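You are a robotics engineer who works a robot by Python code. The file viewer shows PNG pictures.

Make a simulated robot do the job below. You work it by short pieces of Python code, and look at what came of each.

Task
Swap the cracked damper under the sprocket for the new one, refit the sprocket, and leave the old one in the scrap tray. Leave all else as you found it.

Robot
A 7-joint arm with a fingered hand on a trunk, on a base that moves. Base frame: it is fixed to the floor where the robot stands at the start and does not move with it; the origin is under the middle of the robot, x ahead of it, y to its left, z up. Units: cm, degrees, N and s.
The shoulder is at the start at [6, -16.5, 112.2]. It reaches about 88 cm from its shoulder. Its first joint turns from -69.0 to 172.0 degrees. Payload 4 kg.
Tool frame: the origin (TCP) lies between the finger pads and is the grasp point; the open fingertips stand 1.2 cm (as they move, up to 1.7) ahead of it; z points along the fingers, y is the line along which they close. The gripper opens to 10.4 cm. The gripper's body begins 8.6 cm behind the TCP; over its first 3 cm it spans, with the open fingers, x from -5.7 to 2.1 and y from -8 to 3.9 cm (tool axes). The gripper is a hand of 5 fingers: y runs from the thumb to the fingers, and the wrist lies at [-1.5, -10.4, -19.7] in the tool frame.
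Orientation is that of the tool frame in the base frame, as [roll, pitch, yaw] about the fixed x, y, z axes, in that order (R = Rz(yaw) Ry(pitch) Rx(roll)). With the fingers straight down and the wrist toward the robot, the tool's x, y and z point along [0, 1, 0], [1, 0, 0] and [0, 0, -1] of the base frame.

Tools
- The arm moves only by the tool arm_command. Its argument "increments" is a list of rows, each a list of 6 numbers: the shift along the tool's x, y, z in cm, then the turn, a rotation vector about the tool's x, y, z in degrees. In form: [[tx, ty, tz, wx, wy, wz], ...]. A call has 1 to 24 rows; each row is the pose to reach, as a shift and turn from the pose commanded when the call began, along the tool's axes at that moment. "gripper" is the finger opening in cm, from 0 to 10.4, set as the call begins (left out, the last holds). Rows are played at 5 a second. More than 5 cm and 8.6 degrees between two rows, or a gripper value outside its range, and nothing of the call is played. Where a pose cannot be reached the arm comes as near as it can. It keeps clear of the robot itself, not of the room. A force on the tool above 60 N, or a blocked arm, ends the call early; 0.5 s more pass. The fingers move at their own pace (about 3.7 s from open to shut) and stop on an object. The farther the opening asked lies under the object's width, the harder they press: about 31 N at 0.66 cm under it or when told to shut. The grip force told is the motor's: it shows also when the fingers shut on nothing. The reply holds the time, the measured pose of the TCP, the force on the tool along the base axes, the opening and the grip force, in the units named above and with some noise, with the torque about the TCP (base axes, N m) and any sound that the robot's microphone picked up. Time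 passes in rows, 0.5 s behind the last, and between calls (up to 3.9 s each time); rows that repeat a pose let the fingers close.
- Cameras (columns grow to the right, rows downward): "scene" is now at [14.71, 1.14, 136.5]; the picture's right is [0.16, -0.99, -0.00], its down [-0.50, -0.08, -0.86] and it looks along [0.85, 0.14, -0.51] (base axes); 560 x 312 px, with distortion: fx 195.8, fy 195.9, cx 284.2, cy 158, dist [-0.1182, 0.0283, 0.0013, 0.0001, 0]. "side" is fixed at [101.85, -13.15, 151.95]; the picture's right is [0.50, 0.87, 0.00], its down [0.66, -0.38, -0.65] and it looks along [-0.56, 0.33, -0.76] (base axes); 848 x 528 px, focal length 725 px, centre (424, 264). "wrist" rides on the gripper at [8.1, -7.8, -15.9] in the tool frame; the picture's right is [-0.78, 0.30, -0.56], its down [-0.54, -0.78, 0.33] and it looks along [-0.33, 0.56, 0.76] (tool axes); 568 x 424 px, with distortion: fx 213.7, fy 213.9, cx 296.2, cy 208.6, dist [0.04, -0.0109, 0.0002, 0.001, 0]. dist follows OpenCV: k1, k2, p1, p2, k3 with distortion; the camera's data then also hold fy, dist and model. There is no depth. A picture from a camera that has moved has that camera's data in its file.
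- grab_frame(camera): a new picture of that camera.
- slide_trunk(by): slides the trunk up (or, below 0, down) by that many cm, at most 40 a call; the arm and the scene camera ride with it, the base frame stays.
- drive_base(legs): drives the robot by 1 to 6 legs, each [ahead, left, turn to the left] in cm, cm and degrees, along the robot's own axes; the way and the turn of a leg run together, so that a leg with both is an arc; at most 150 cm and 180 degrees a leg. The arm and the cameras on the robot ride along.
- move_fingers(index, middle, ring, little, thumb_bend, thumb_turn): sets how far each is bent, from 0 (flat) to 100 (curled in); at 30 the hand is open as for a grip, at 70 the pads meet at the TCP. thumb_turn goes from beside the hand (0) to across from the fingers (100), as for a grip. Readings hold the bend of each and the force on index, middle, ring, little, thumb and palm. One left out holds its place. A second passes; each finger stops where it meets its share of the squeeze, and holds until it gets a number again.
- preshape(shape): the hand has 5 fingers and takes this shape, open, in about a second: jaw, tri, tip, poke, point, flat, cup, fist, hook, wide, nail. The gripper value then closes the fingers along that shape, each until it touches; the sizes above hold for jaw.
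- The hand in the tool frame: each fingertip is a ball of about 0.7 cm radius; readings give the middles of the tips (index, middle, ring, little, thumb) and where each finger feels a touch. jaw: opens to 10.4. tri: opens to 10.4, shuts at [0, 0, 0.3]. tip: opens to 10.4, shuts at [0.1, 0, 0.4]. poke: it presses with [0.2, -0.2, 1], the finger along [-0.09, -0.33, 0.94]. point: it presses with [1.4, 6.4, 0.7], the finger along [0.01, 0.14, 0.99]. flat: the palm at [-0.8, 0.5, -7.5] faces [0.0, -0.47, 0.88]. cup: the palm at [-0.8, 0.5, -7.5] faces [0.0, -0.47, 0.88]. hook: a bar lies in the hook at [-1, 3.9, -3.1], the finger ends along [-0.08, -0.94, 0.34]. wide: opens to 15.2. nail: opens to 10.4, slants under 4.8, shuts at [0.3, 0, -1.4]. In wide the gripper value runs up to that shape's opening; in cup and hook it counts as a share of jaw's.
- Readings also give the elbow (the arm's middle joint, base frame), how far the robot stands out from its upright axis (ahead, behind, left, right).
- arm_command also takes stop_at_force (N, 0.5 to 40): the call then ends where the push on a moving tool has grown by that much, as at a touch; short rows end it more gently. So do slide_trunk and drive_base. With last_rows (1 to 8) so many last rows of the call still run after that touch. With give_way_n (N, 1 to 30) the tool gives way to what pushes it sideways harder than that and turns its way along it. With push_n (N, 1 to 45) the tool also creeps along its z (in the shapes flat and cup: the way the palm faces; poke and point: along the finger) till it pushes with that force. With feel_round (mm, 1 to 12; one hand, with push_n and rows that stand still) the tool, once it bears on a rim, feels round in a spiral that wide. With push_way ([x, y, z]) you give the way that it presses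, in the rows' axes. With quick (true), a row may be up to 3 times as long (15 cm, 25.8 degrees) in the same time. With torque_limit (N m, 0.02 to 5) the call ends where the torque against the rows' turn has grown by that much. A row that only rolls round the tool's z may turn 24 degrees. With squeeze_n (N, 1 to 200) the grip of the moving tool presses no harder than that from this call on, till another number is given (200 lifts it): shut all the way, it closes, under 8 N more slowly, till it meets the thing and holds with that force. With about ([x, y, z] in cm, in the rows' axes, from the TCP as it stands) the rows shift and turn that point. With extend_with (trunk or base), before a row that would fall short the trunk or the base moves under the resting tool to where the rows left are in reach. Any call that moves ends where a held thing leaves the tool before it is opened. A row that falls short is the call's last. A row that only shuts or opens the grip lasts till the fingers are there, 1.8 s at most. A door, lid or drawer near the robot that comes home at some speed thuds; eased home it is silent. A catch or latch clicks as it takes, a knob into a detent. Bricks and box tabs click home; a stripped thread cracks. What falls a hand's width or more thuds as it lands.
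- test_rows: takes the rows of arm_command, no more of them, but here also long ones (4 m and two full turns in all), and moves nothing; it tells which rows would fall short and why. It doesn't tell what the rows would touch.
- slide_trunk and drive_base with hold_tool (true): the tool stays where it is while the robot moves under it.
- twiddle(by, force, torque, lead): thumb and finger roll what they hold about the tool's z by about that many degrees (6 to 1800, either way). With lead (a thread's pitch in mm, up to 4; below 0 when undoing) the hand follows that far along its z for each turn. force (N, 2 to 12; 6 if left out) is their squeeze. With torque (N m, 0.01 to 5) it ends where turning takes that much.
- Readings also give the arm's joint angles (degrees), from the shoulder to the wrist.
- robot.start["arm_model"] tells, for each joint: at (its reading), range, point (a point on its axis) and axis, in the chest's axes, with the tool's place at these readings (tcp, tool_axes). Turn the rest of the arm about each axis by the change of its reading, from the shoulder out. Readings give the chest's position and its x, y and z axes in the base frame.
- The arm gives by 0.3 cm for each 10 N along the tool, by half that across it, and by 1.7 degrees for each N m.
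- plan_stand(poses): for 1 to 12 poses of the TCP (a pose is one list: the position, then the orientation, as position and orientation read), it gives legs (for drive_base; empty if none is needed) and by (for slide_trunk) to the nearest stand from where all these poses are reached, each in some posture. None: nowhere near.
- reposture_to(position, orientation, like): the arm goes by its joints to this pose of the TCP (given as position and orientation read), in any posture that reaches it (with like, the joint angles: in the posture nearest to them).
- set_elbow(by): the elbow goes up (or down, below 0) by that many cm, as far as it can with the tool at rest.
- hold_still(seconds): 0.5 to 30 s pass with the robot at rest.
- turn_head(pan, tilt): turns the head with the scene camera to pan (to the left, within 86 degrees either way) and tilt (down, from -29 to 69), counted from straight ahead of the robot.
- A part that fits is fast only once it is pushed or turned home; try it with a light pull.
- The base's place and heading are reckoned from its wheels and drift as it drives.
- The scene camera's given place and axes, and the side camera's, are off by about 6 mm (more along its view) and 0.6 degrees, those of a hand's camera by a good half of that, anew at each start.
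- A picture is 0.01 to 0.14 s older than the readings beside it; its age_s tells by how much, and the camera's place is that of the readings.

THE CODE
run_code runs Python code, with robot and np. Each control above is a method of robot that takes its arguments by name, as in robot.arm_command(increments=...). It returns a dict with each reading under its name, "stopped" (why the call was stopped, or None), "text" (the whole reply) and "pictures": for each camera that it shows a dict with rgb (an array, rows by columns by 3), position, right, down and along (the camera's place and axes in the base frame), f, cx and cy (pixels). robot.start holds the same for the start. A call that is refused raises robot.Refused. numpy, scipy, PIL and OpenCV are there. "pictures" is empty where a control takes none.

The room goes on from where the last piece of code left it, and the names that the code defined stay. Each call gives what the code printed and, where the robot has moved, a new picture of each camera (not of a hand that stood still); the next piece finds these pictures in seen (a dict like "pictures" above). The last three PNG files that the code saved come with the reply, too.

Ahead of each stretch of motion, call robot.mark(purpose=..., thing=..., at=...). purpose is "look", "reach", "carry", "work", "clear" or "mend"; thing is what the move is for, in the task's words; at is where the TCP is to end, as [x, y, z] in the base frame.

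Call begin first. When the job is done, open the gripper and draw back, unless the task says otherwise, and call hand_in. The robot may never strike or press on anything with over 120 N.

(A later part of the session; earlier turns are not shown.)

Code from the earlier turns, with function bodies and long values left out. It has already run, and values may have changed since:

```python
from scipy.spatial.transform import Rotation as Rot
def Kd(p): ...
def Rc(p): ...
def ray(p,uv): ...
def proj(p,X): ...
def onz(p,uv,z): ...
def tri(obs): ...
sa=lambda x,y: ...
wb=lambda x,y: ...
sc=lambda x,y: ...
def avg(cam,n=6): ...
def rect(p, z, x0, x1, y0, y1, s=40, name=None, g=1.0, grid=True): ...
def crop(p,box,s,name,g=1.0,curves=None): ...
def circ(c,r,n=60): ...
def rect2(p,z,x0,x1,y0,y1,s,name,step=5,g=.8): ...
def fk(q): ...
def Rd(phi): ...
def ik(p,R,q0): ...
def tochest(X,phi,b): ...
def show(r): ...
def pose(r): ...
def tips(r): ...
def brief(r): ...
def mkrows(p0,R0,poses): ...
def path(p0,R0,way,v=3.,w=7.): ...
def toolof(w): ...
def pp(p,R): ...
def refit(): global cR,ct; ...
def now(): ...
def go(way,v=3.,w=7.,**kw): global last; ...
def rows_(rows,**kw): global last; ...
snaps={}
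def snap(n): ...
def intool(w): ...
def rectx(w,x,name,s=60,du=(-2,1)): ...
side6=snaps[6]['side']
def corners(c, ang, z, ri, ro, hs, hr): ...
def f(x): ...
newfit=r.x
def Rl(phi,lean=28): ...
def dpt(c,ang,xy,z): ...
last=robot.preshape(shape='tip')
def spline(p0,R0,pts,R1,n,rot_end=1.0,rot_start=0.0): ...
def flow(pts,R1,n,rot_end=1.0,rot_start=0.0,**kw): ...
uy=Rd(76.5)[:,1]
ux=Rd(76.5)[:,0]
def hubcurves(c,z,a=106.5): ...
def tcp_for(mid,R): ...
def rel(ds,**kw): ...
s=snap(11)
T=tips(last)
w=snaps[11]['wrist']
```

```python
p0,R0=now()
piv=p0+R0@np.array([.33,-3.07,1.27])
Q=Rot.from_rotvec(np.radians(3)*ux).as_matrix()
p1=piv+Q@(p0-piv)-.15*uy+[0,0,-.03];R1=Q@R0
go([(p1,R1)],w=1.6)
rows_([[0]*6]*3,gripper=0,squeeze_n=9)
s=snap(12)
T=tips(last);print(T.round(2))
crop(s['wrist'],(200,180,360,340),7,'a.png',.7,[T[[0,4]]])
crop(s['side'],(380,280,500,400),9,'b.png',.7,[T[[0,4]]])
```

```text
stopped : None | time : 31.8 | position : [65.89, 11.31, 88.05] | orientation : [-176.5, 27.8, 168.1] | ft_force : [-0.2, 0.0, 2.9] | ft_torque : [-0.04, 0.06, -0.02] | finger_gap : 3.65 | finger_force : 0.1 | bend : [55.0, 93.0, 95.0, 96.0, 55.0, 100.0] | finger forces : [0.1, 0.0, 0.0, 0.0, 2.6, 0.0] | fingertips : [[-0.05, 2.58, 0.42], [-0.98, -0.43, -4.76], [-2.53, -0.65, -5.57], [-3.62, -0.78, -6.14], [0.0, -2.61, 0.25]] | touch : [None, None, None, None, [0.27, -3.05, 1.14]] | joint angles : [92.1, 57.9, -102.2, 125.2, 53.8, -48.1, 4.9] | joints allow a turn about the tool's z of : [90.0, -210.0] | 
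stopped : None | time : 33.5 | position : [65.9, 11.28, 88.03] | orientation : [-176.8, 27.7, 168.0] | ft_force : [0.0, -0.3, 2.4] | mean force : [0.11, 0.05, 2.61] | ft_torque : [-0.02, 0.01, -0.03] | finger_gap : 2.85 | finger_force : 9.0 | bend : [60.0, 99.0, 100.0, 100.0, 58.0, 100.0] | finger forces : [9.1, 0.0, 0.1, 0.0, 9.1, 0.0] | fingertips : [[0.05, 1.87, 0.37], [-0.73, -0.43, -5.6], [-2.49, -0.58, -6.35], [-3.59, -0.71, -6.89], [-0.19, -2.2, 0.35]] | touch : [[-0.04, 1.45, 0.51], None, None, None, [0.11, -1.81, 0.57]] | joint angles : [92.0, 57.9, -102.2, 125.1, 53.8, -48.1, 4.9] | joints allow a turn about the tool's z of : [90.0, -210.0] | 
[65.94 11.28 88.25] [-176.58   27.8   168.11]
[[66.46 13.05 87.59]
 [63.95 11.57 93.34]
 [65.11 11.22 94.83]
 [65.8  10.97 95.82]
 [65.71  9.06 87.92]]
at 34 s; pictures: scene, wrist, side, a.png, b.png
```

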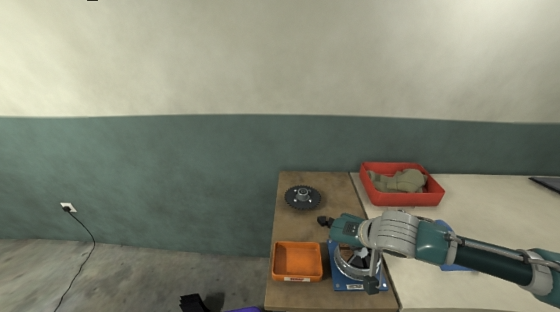

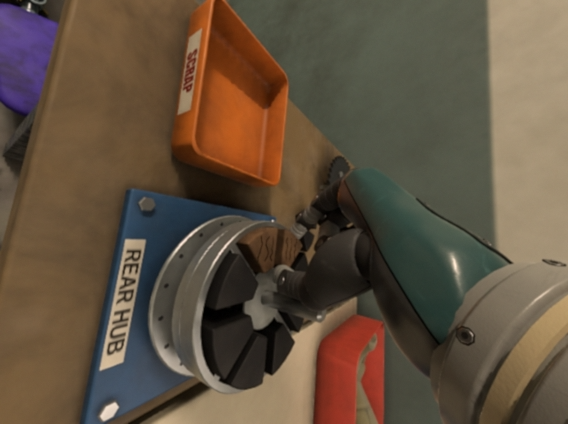

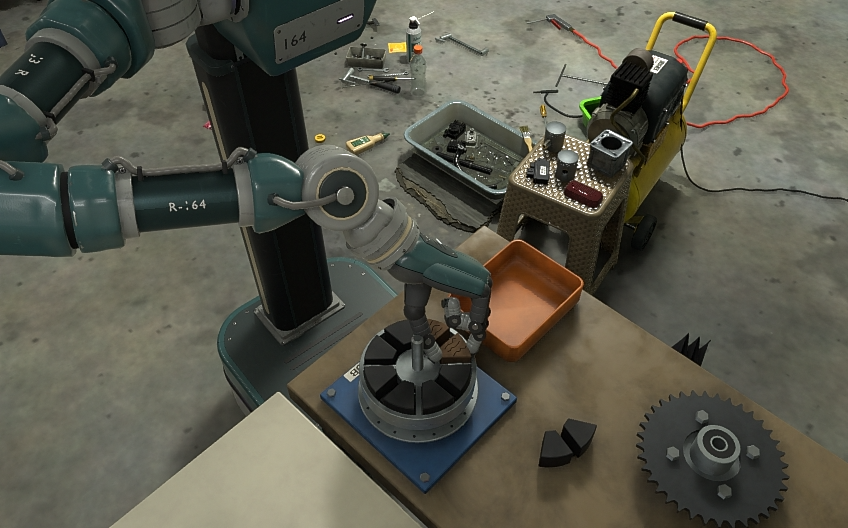

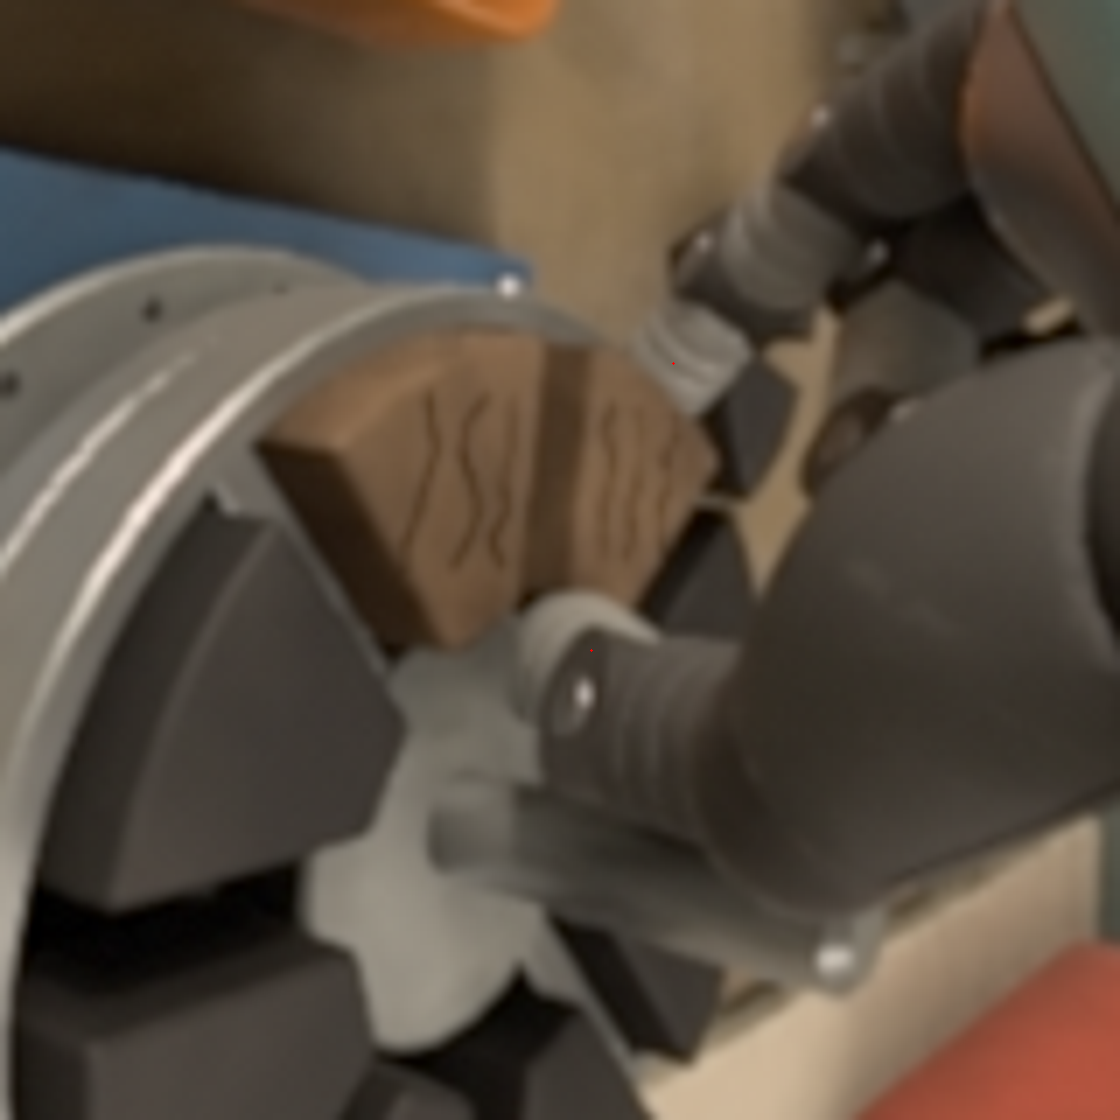

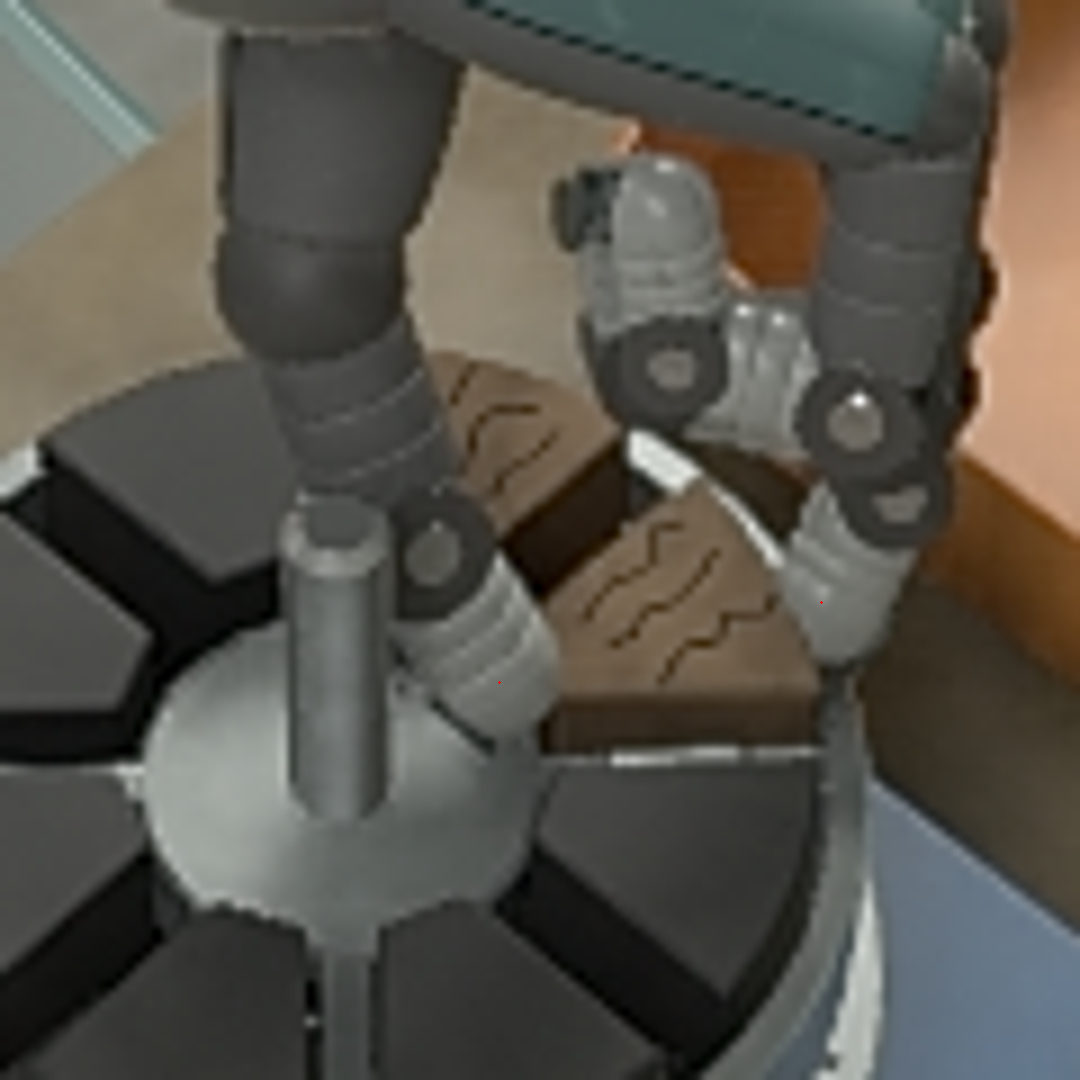

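```python
pO,ROg=now();pp(pO,ROg)
robot.mark(purpose='work',thing='cracked damper',at=[float(pO[0]),float(pO[1]),90.6])
rel([(0,0,z) for z in (.2,.45,.7,1,1.3,1.7,2.1,2.5)])
s=snap(13)
crop(s['wrist'],(200,180,360,340),7,'a.png',.7)
crop(s['side'],(380,280,500,400),9,'b.png',.7)
rect2(side6,84.6,48,74,12,36,35,'c.png',2)
```

```text
[65.92 11.28 88.14] [-176.69   27.75  168.06]
stopped : None | time : 35.4 | position : [65.96, 11.22, 90.41] | orientation : [-176.8, 27.7, 168.0] | ft_force : [-1.0, 0.3, 0.0] | ft_torque : [0.0, -0.06, 0.0] | finger_gap : 2.78 | finger_force : 4.0 | bend : [60.0, 99.0, 100.0, 100.0, 58.0, 100.0] | finger forces : [3.5, 0.0, 0.0, 0.1, 3.3, 0.1] | fingertips : [[-0.07, 1.99, 0.42], [-0.77, -0.26, -5.64], [-2.47, -0.5, -6.31], [-3.59, -0.71, -6.89], [0.02, -2.3, 0.3]] | touch : [[-0.06, 1.54, 0.4], None, None, None, [0.15, -1.68, 0.33]] | joint angles : [94.8, 58.4, -100.6, 125.7, 58.5, -49.9, 2.8] | joints allow a turn about the tool's z of : [90.0, -200.0] | 
[65.94 11.28 90.52] [-176.76   27.7   168.04]
at 35 s; pictures: scene, wrist, side, a.png, b.png, c.png
```

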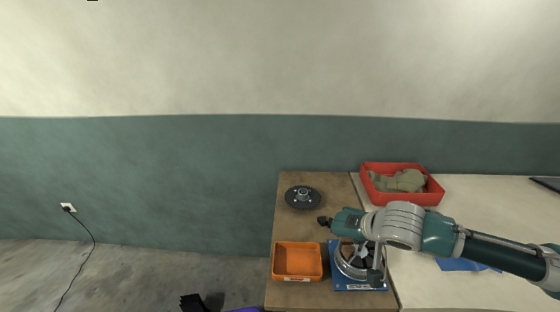

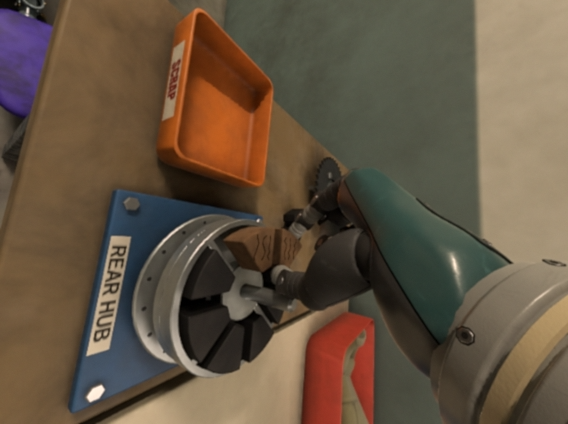

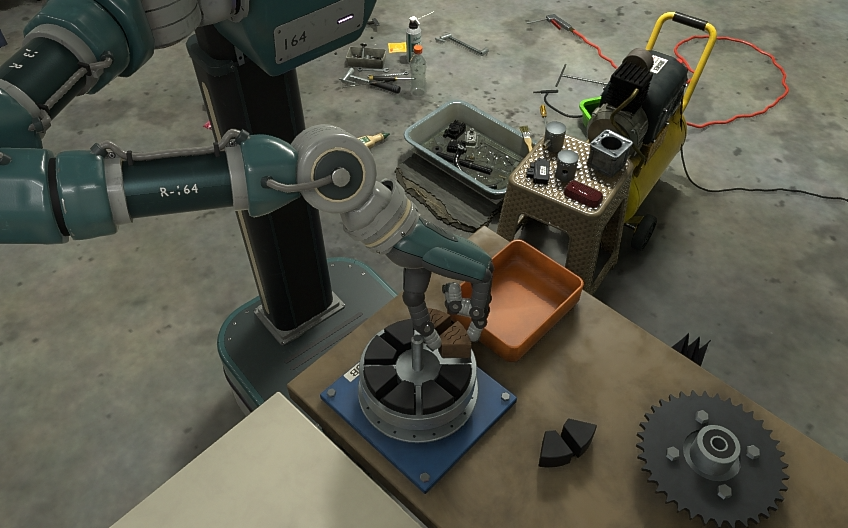

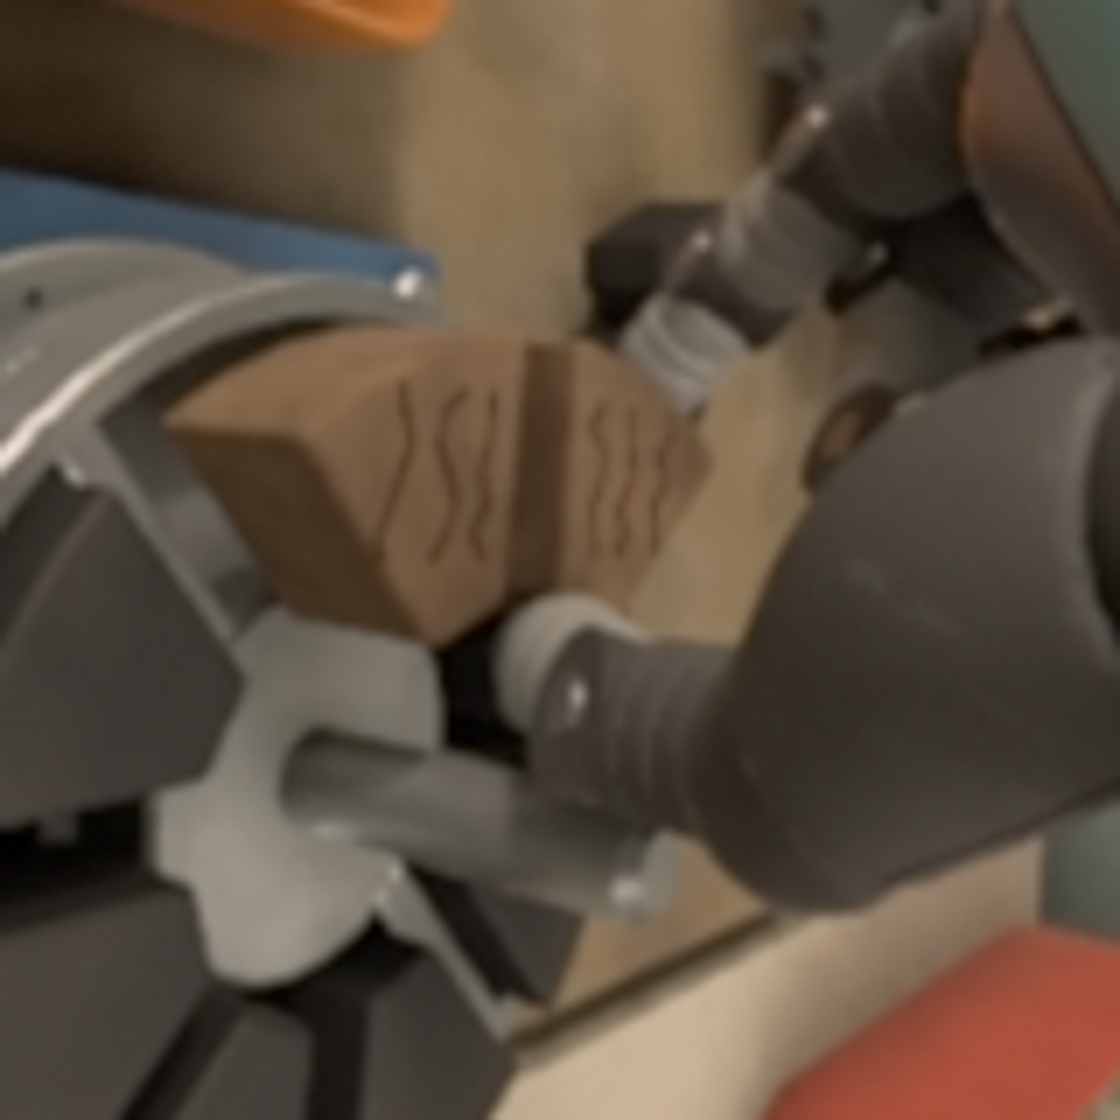

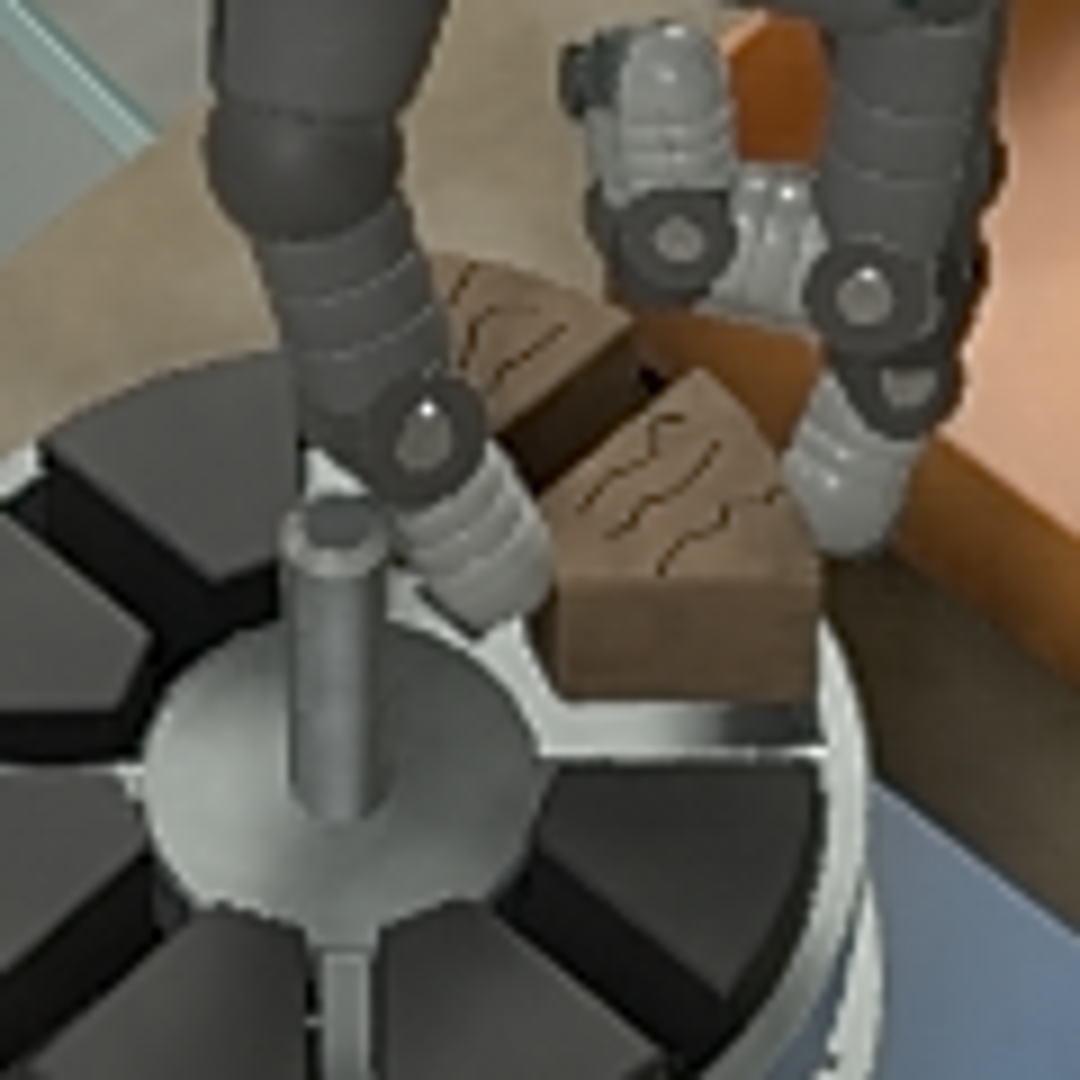

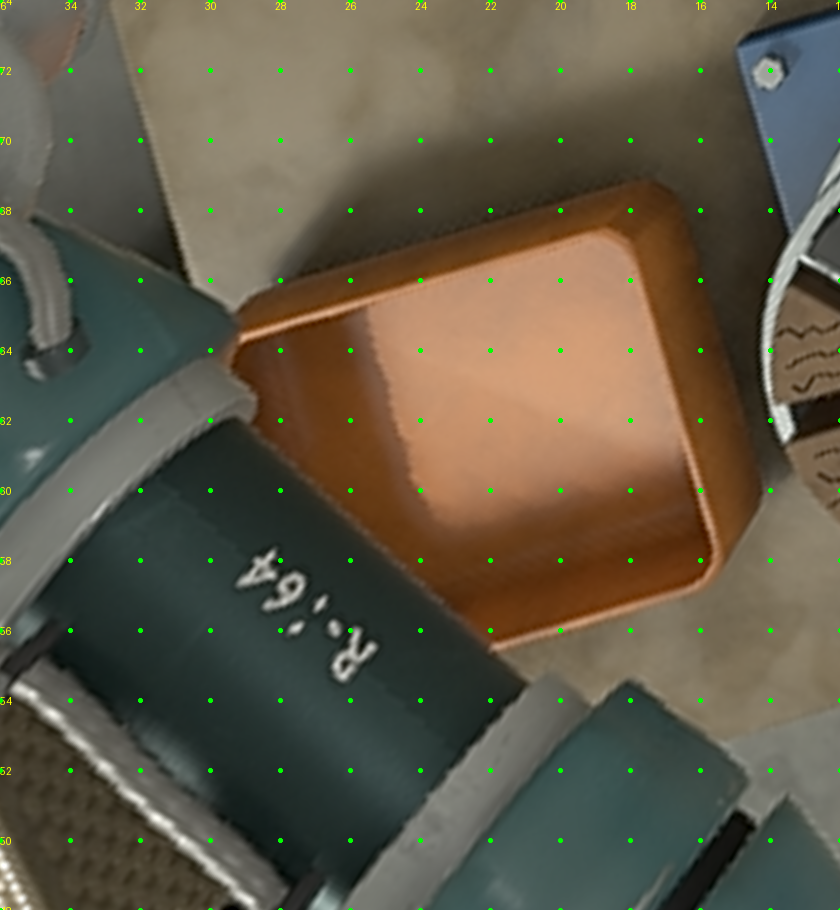

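```python
robot.mark(purpose='carry',thing='cracked damper',at=[62.7,23.2,83.2])
p0,R0=now()
flow([(65.6,12.6,91.5),(64,19,91),(62.9,22.7,88),(62.7,23.2,84.2)],R0,12)
if not last['stopped']:
    rel([(0,0,-.2*i) for i in range(1,8)],stop_at_force=1.5)
s=snap(14)
crop(s['wrist'],(180,160,380,360),6,'a.png',.7)
crop(s['side'],(440,230,590,370),7,'b.png',.7)
```

```text
stopped : None | time : 38.3 | position : [62.71, 23.19, 84.27] | orientation : [-176.8, 27.7, 168.0] | ft_force : [0.2, -0.2, -0.5] | ft_torque : [0.0, -0.03, -0.01] | finger_gap : 2.68 | finger_force : 4.3 | bend : [60.0, 99.0, 100.0, 100.0, 58.0, 100.0] | finger forces : [3.4, 0.0, 0.0, 0.1, 3.3, 0.1] | fingertips : [[0.11, 1.98, 0.39], [-0.77, -0.26, -5.64], [-2.51, -0.62, -6.17], [-3.59, -0.71, -6.89], [-0.06, -2.28, 0.32]] | touch : [[-0.02, 1.5, 0.49], None, None, None, [-0.04, -1.66, 0.43]] | joint angles : [85.5, 36.0, -101.6, 121.1, 39.5, -58.0, 24.7] | joints allow a turn about the tool's z of : [80.0, -210.0] | 
stopped : stopped in row 7: the force on the tool changed by as much as was asked; the commanded pose now lies on the row's line, as far along as the tool got | time : 40.5 | position : [62.76, 23.23, 82.88] | orientation : [-176.8, 27.7, 168.0] | ft_force : [0.5, -0.1, -1.3] | ft_torque : [-0.01, -0.01, 0.03] | finger_gap : 2.84 | finger_force : 4.7 | bend : [60.0, 99.0, 100.0, 100.0, 58.0, 100.0] | finger forces : [4.0, 0.0, 0.0, 0.0, 4.3, 0.1] | fingertips : [[-0.05, 1.88, 0.38], [-0.77, -0.26, -5.64], [-2.49, -0.46, -6.25], [-3.59, -0.71, -6.89], [-0.06, -2.28, 0.32]] | touch : [[0.0, 1.47, 0.4], None, None, None, [0.1, -1.71, 0.41]] | joint angles : [83.7, 35.8, -102.1, 120.3, 37.4, -57.4, 25.0] | joints allow a turn about the tool's z of : [80.0, -210.0] | stopped in row 7 : the force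 on the tool changed by as much as was asked; the commanded pose now lies on the row's line, as far along as the tool got | 
[62.85 23.19 83.03] [-176.7    27.88  168.1 ]
at 40 s; pictures: scene, wrist, side, a.png, b.png
```

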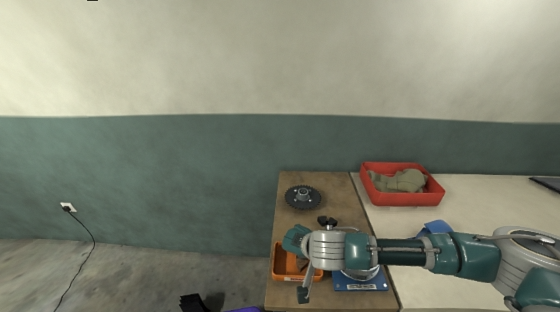

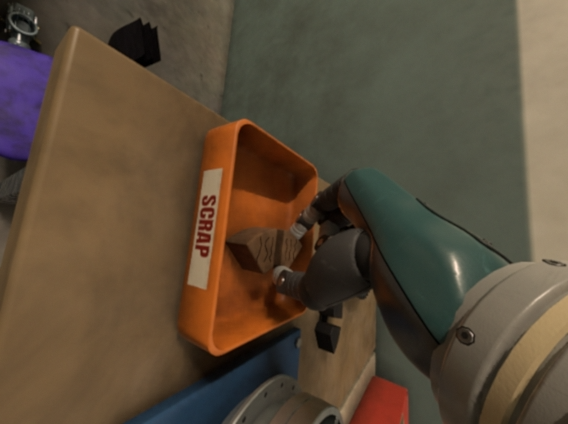

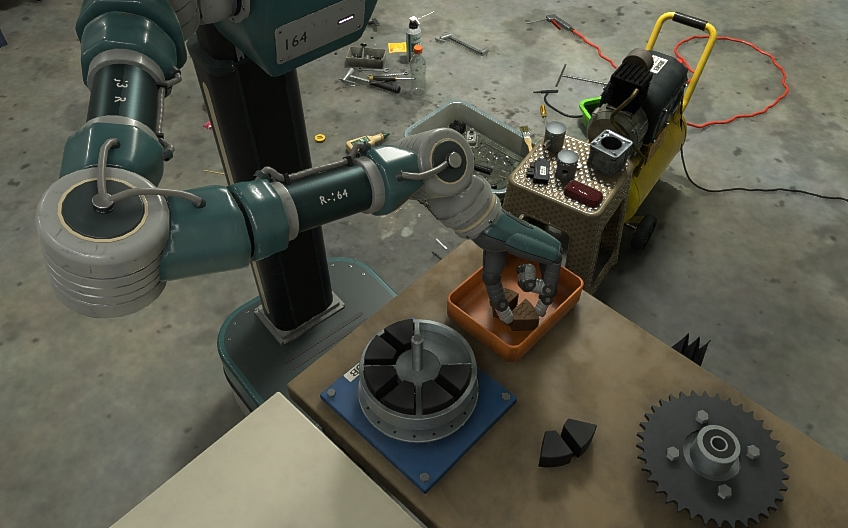

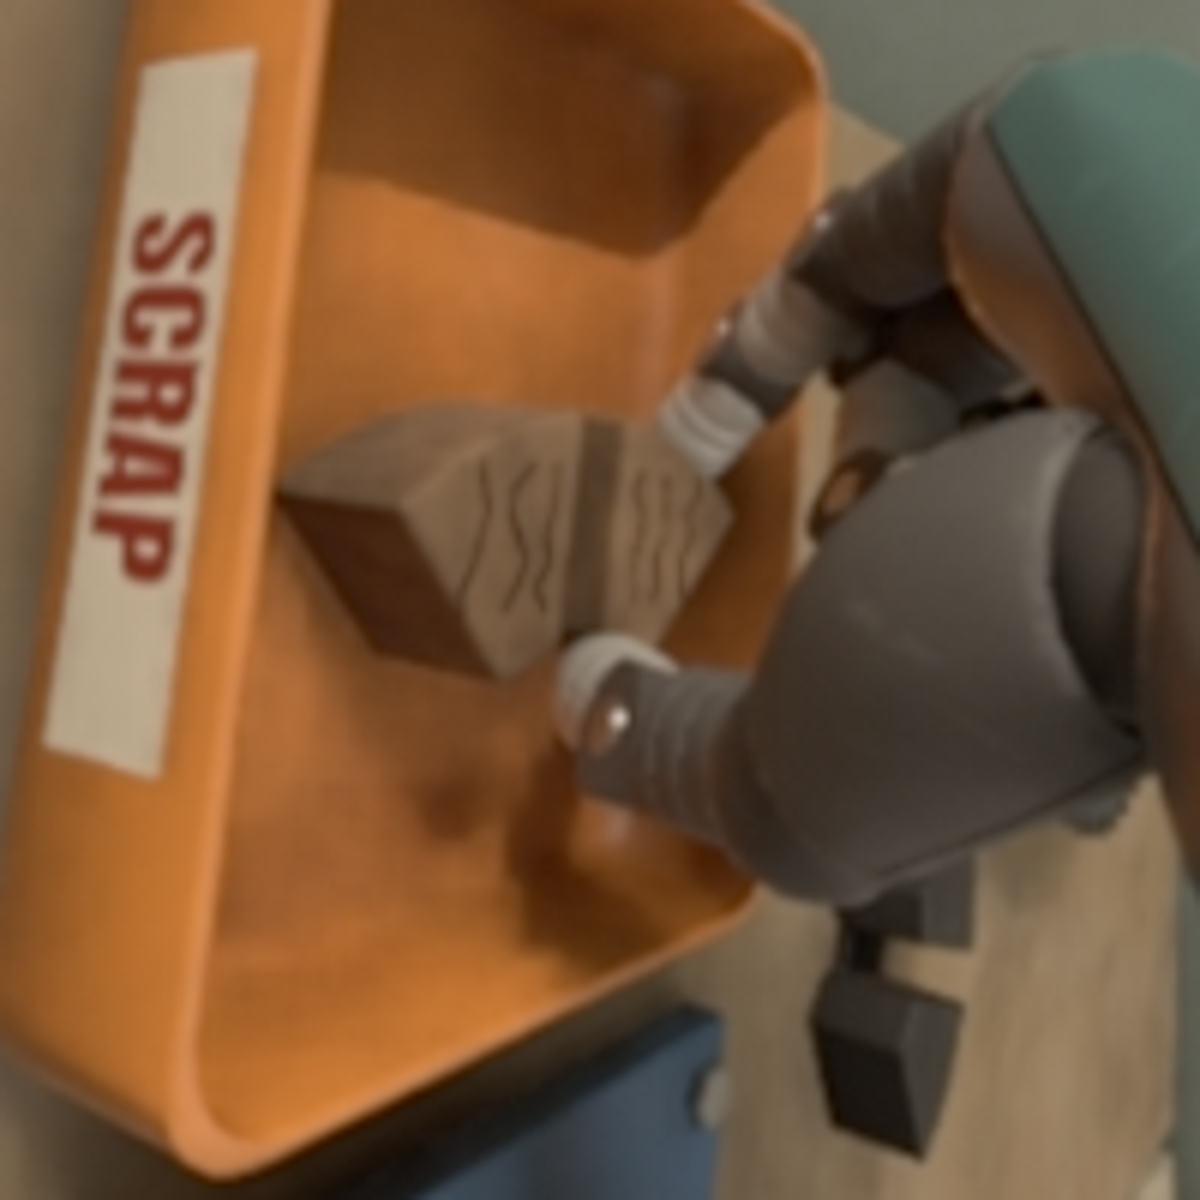

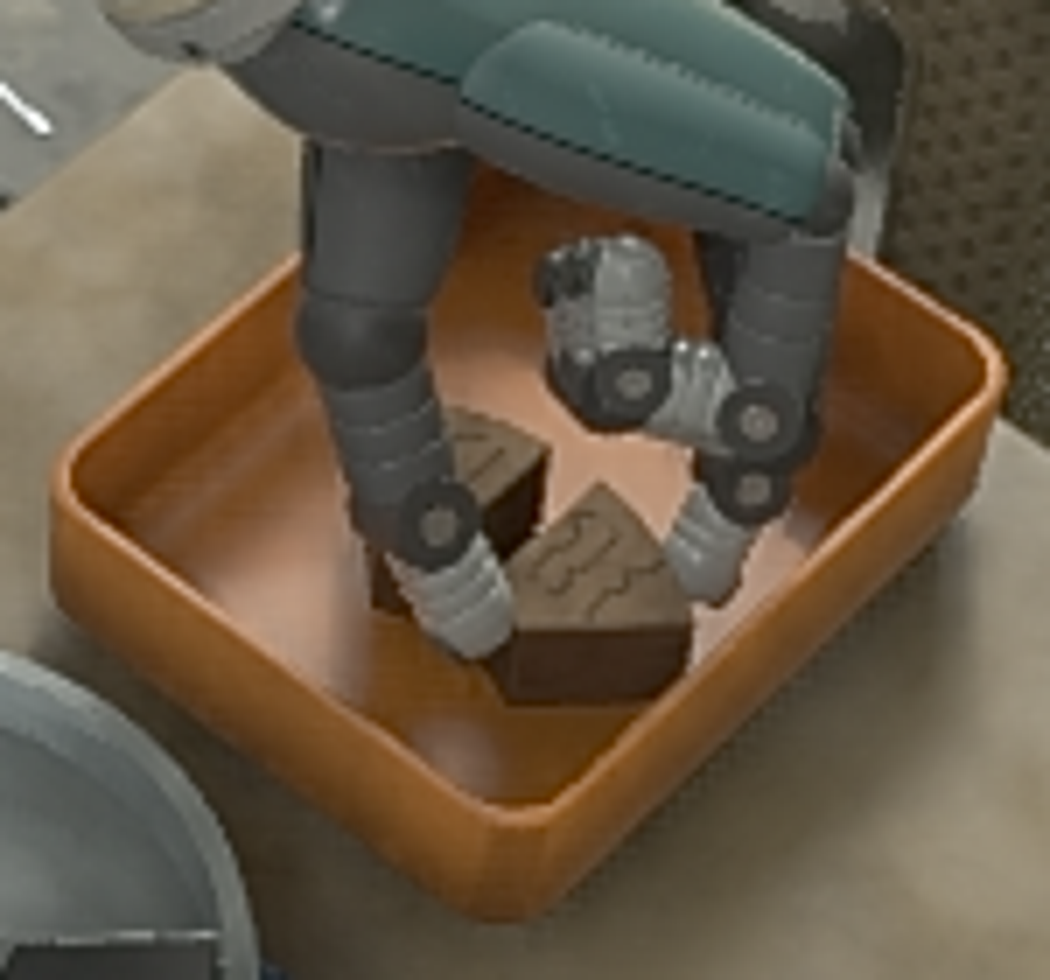

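```python
robot.mark(purpose='clear',thing='cracked damper',at=[62.8,23.2,88])
rows_([[0]*6],gripper=4.6)
newc=np.array([74.37,17.72])
Rz=lambda a:Rot.from_euler('z',a,degrees=True).as_matrix()
RN=Rz(-106.45)@ROg
gN=dpt(newc,0.05,(3.71,-1.63),82.35);print(gN)
robot.mark(purpose='reach',thing='new damper',at=[float(x) for x in gN])
p0,R0=now()
ps=[(p0+[0,0,1.2],R0),(p0+[0,0,3.2],R0)]+spline(p0+[0,0,3.2],R0,[(64.5,22.7,90),(72,19.5,91),gN+[-.7,.3,5.5],gN+[0,0,2.6]],RN,16,.9)
rows=mkrows(p0,R0,ps)
t=robot.test_rows(increments=rows)['text'];print(t)
if t.startswith('every'):
    rows_(rows)
s=snap(15)
T=tips(last);print(T.round(2))
CN=np.array(list(corners(newc,.05,82.42,*newfit[3:7]).values()))
crop(s['wrist'],(190,180,350,340),7,'a.png',.6,[T[[0,4]],CN])
crop(s['side'],(510,360,640,490),8,'b.png',.6,[T[[0,4]],CN])
```

```text
stopped : None | time : 42.2 | position : [62.76, 23.24, 82.89] | orientation : [-176.8, 27.7, 168.0] | ft_force : [0.4, -1.2, -1.4] | mean force : [0.1, -0.25, 0.01] | ft_torque : [-0.01, -0.01, -0.01] | finger_gap : 4.58 | finger_force : 0.1 | bend : [52.0, 93.0, 96.0, 97.0, 53.0, 100.0] | finger forces : [0.0, 0.0, 0.1, 0.1, 0.0, 0.0] | fingertips : [[0.0, 3.05, 0.36], [-0.79, -0.2, -4.67], [-2.49, -0.73, -5.57], [-3.56, -0.85, -6.29], [0.04, -3.05, 0.31]] | joint angles : [83.7, 35.8, -102.1, 120.3, 37.4, -57.4, 25.1] | joints allow a turn about the tool's z of : [80.0, -210.0] | 
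[78.08142103 16.09323821 82.35      ]
every row is in reach
fingertips at the last pose, as now bent (base frame): [[80.4, 14.4, 84.3], [78.6, 17.4, 89.4], [77.8, 16.6, 91.0], [77.3, 16.1, 92.1], [75.2, 17.5, 84.7]]
stopped : None | time : 46.2 | position : [77.95, 16.1, 85.0] | orientation : [-176.8, 27.9, 61.2] | ft_force : [0.6, 0.4, -0.3] | ft_torque : [-0.01, 0.0, -0.02] | finger_gap : 4.58 | finger_force : 0.1 | bend : [52.0, 93.0, 95.0, 96.0, 53.0, 100.0] | finger forces : [0.0, 0.0, 0.0, 0.0, 0.1, 0.0] | fingertips : [[0.0, 3.05, 0.36], [-0.79, -0.2, -4.67], [-2.5, -0.75, -5.56], [-3.66, -0.8, -6.2], [0.04, -3.05, 0.31]] | joint angles : [83.4, 8.0, -92.9, 59.3, 50.5, -107.6, 78.2] | joints allow a turn about the tool's z of : [40.0, -120.0] | 
[77.84 16.03 85.03] [-176.77   27.79   61.26]
[[80.48 14.43 84.53]
 [78.72 17.38 89.5 ]
 [77.76 16.67 91.11]
 [77.4  16.04 92.22]
 [75.25 17.55 84.86]]
at 47 s; pictures: scene, wrist, side, a.png, b.png
```

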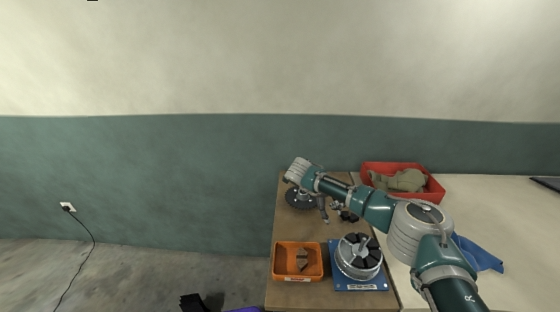

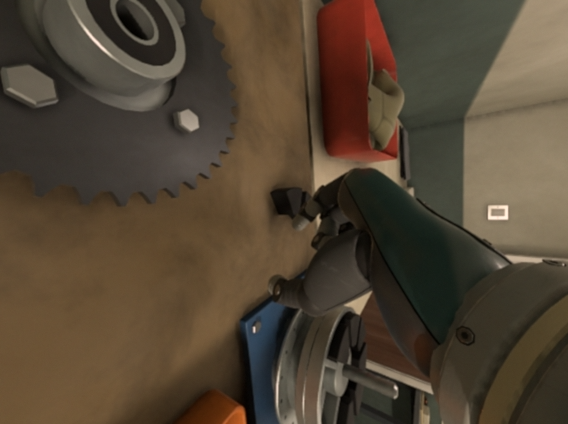

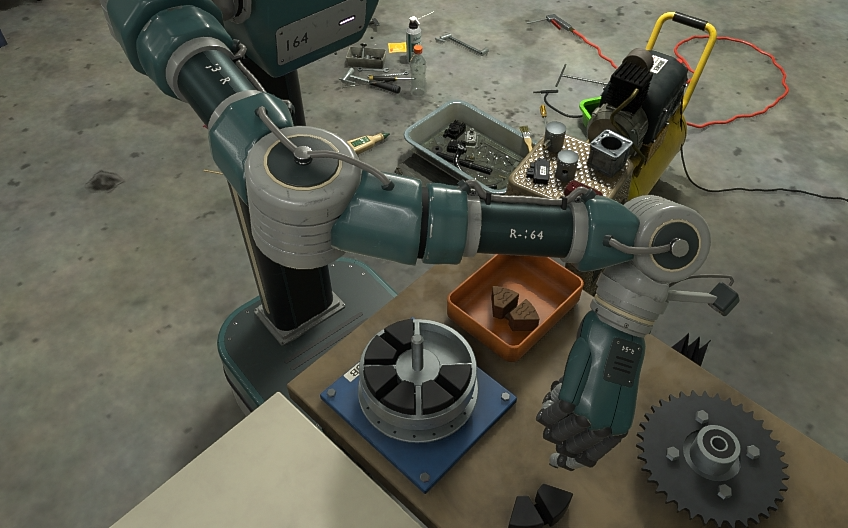

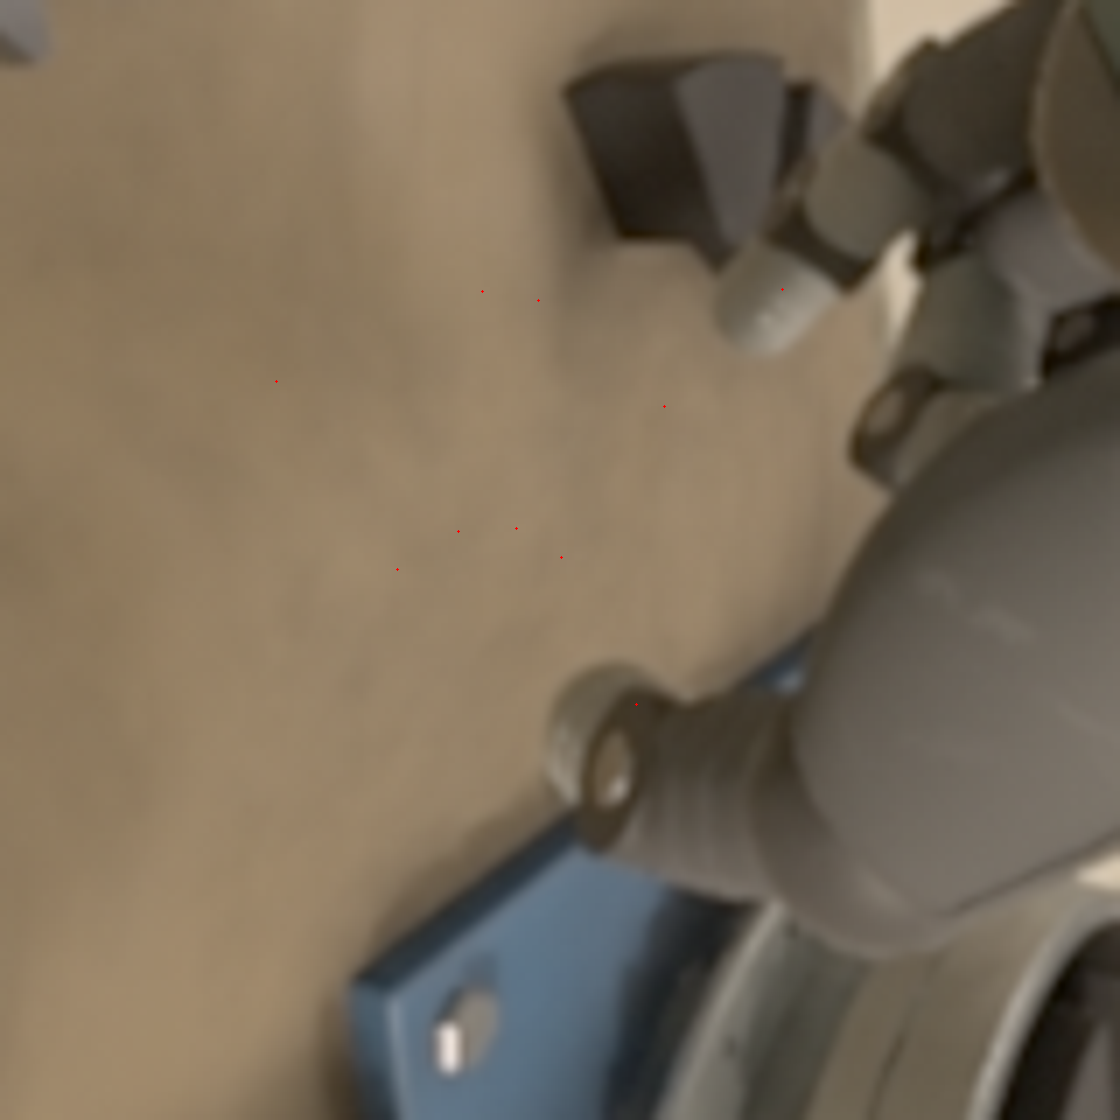

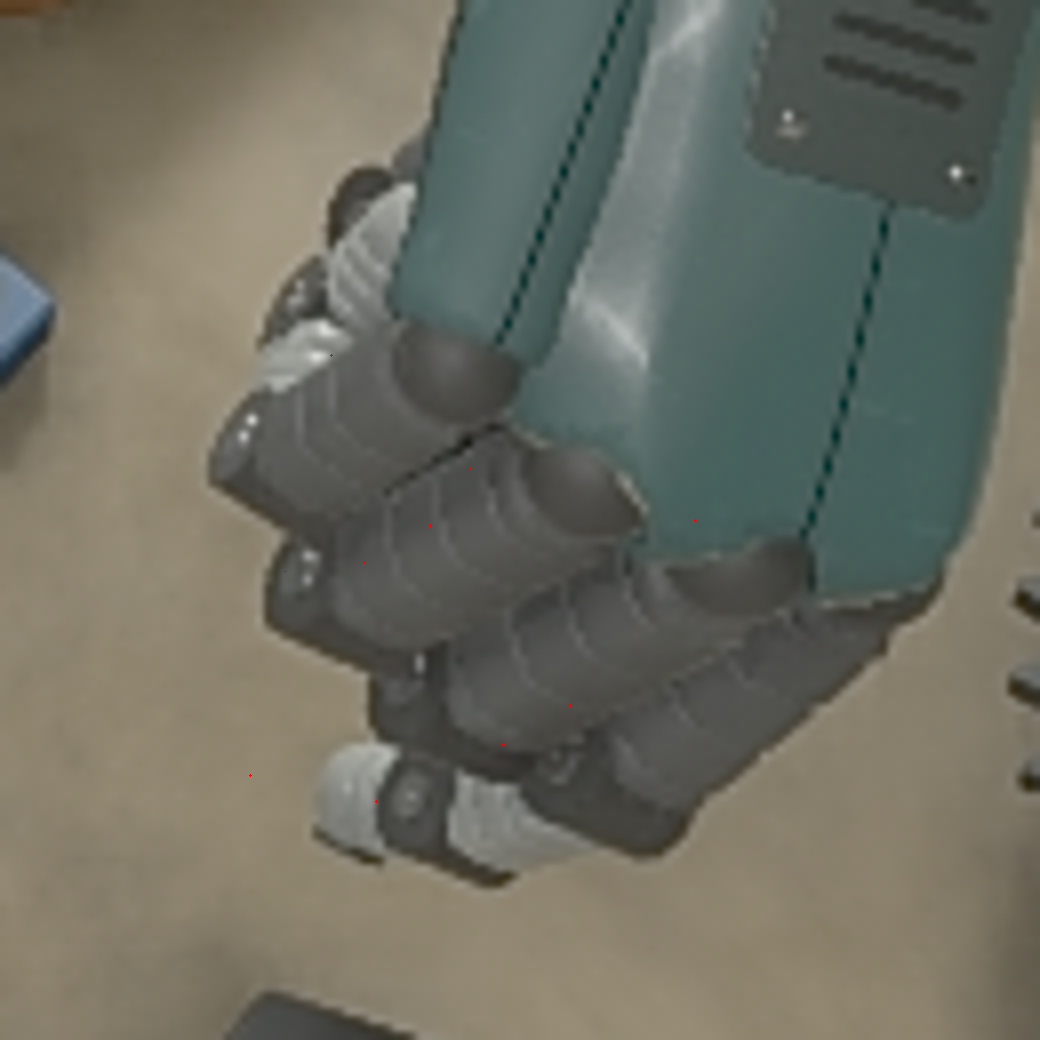

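```python
print(last['text'])
print(np.array([p for p,R in ps]).round(1))
crop(s['side'],(500,470,590,528),13,'a.png',.5)
crop(s['wrist'],(260,175,330,235),14,'b.png',.5)
crop(s['scene'],(270,170,400,300),8,'c.png',.6)
```

```text
time: 46.2
position: [77.95, 16.1, 85.0]
orientation: [-176.8, 27.9, 61.2]
ft_force: [0.6, 0.4, -0.3]
ft_torque: [-0.01, 0.0, -0.02]
finger_gap: 4.58
finger_force: 0.1
shape: tip
bend: [52.0, 93.0, 95.0, 96.0, 53.0, 100.0]
finger forces: [0.0, 0.0, 0.0, 0.0, 0.1, 0.0]
fingertips: [[0.0, 3.05, 0.36], [-0.79, -0.2, -4.67], [-2.5, -0.75, -5.56], [-3.66, -0.8, -6.2], [0.04, -3.05, 0.31]]
joint angles: [83.4, 8.0, -92.9, 59.3, 50.5, -107.6, 78.2]
elbow: [56.69, 0.95, 107.62]
joints allow a turn about the tool's z of: [40.0, -120.0]
trunk travel left (down, up): [-61.2, 29.8]
robot x, y, heading: [13.93, 13.23, 9.7]
stands out: [70.4, 24.0, 24.0, 26.3]
chest position: [14.46, 13.0, 111.61]
chest axes: [[0.9853, 0.1706, -0.0036], [-0.1706, 0.9853, 0.0011], [0.0037, -0.0005, 1.0]]
head pan, tilt: [9.2, 30.4]
[[62.8 23.2 84.2]
 [62.8 23.2 86.2]
 [63.  23.2 87.1]
 [63.4 23.1 88.3]
 [63.9 22.9 89.5]
 [64.7 22.6 90.1]
 [65.8 22.2 90.4]
 [67.3 21.6 90.7]
 [69.1 20.8 90.9]
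 [70.9 20.  91. ]
 [72.4 19.3 91. ]
 [74.  18.4 90.6]
 [75.5 17.5 89.8]
 [76.6 16.8 88.9]
 [77.3 16.4 87.9]
 [77.7 16.2 87. ]
 [78.  16.1 85.9]
 [78.1 16.1 84.9]]
at 47 s; pictures: a.png, b.png, c.png
```

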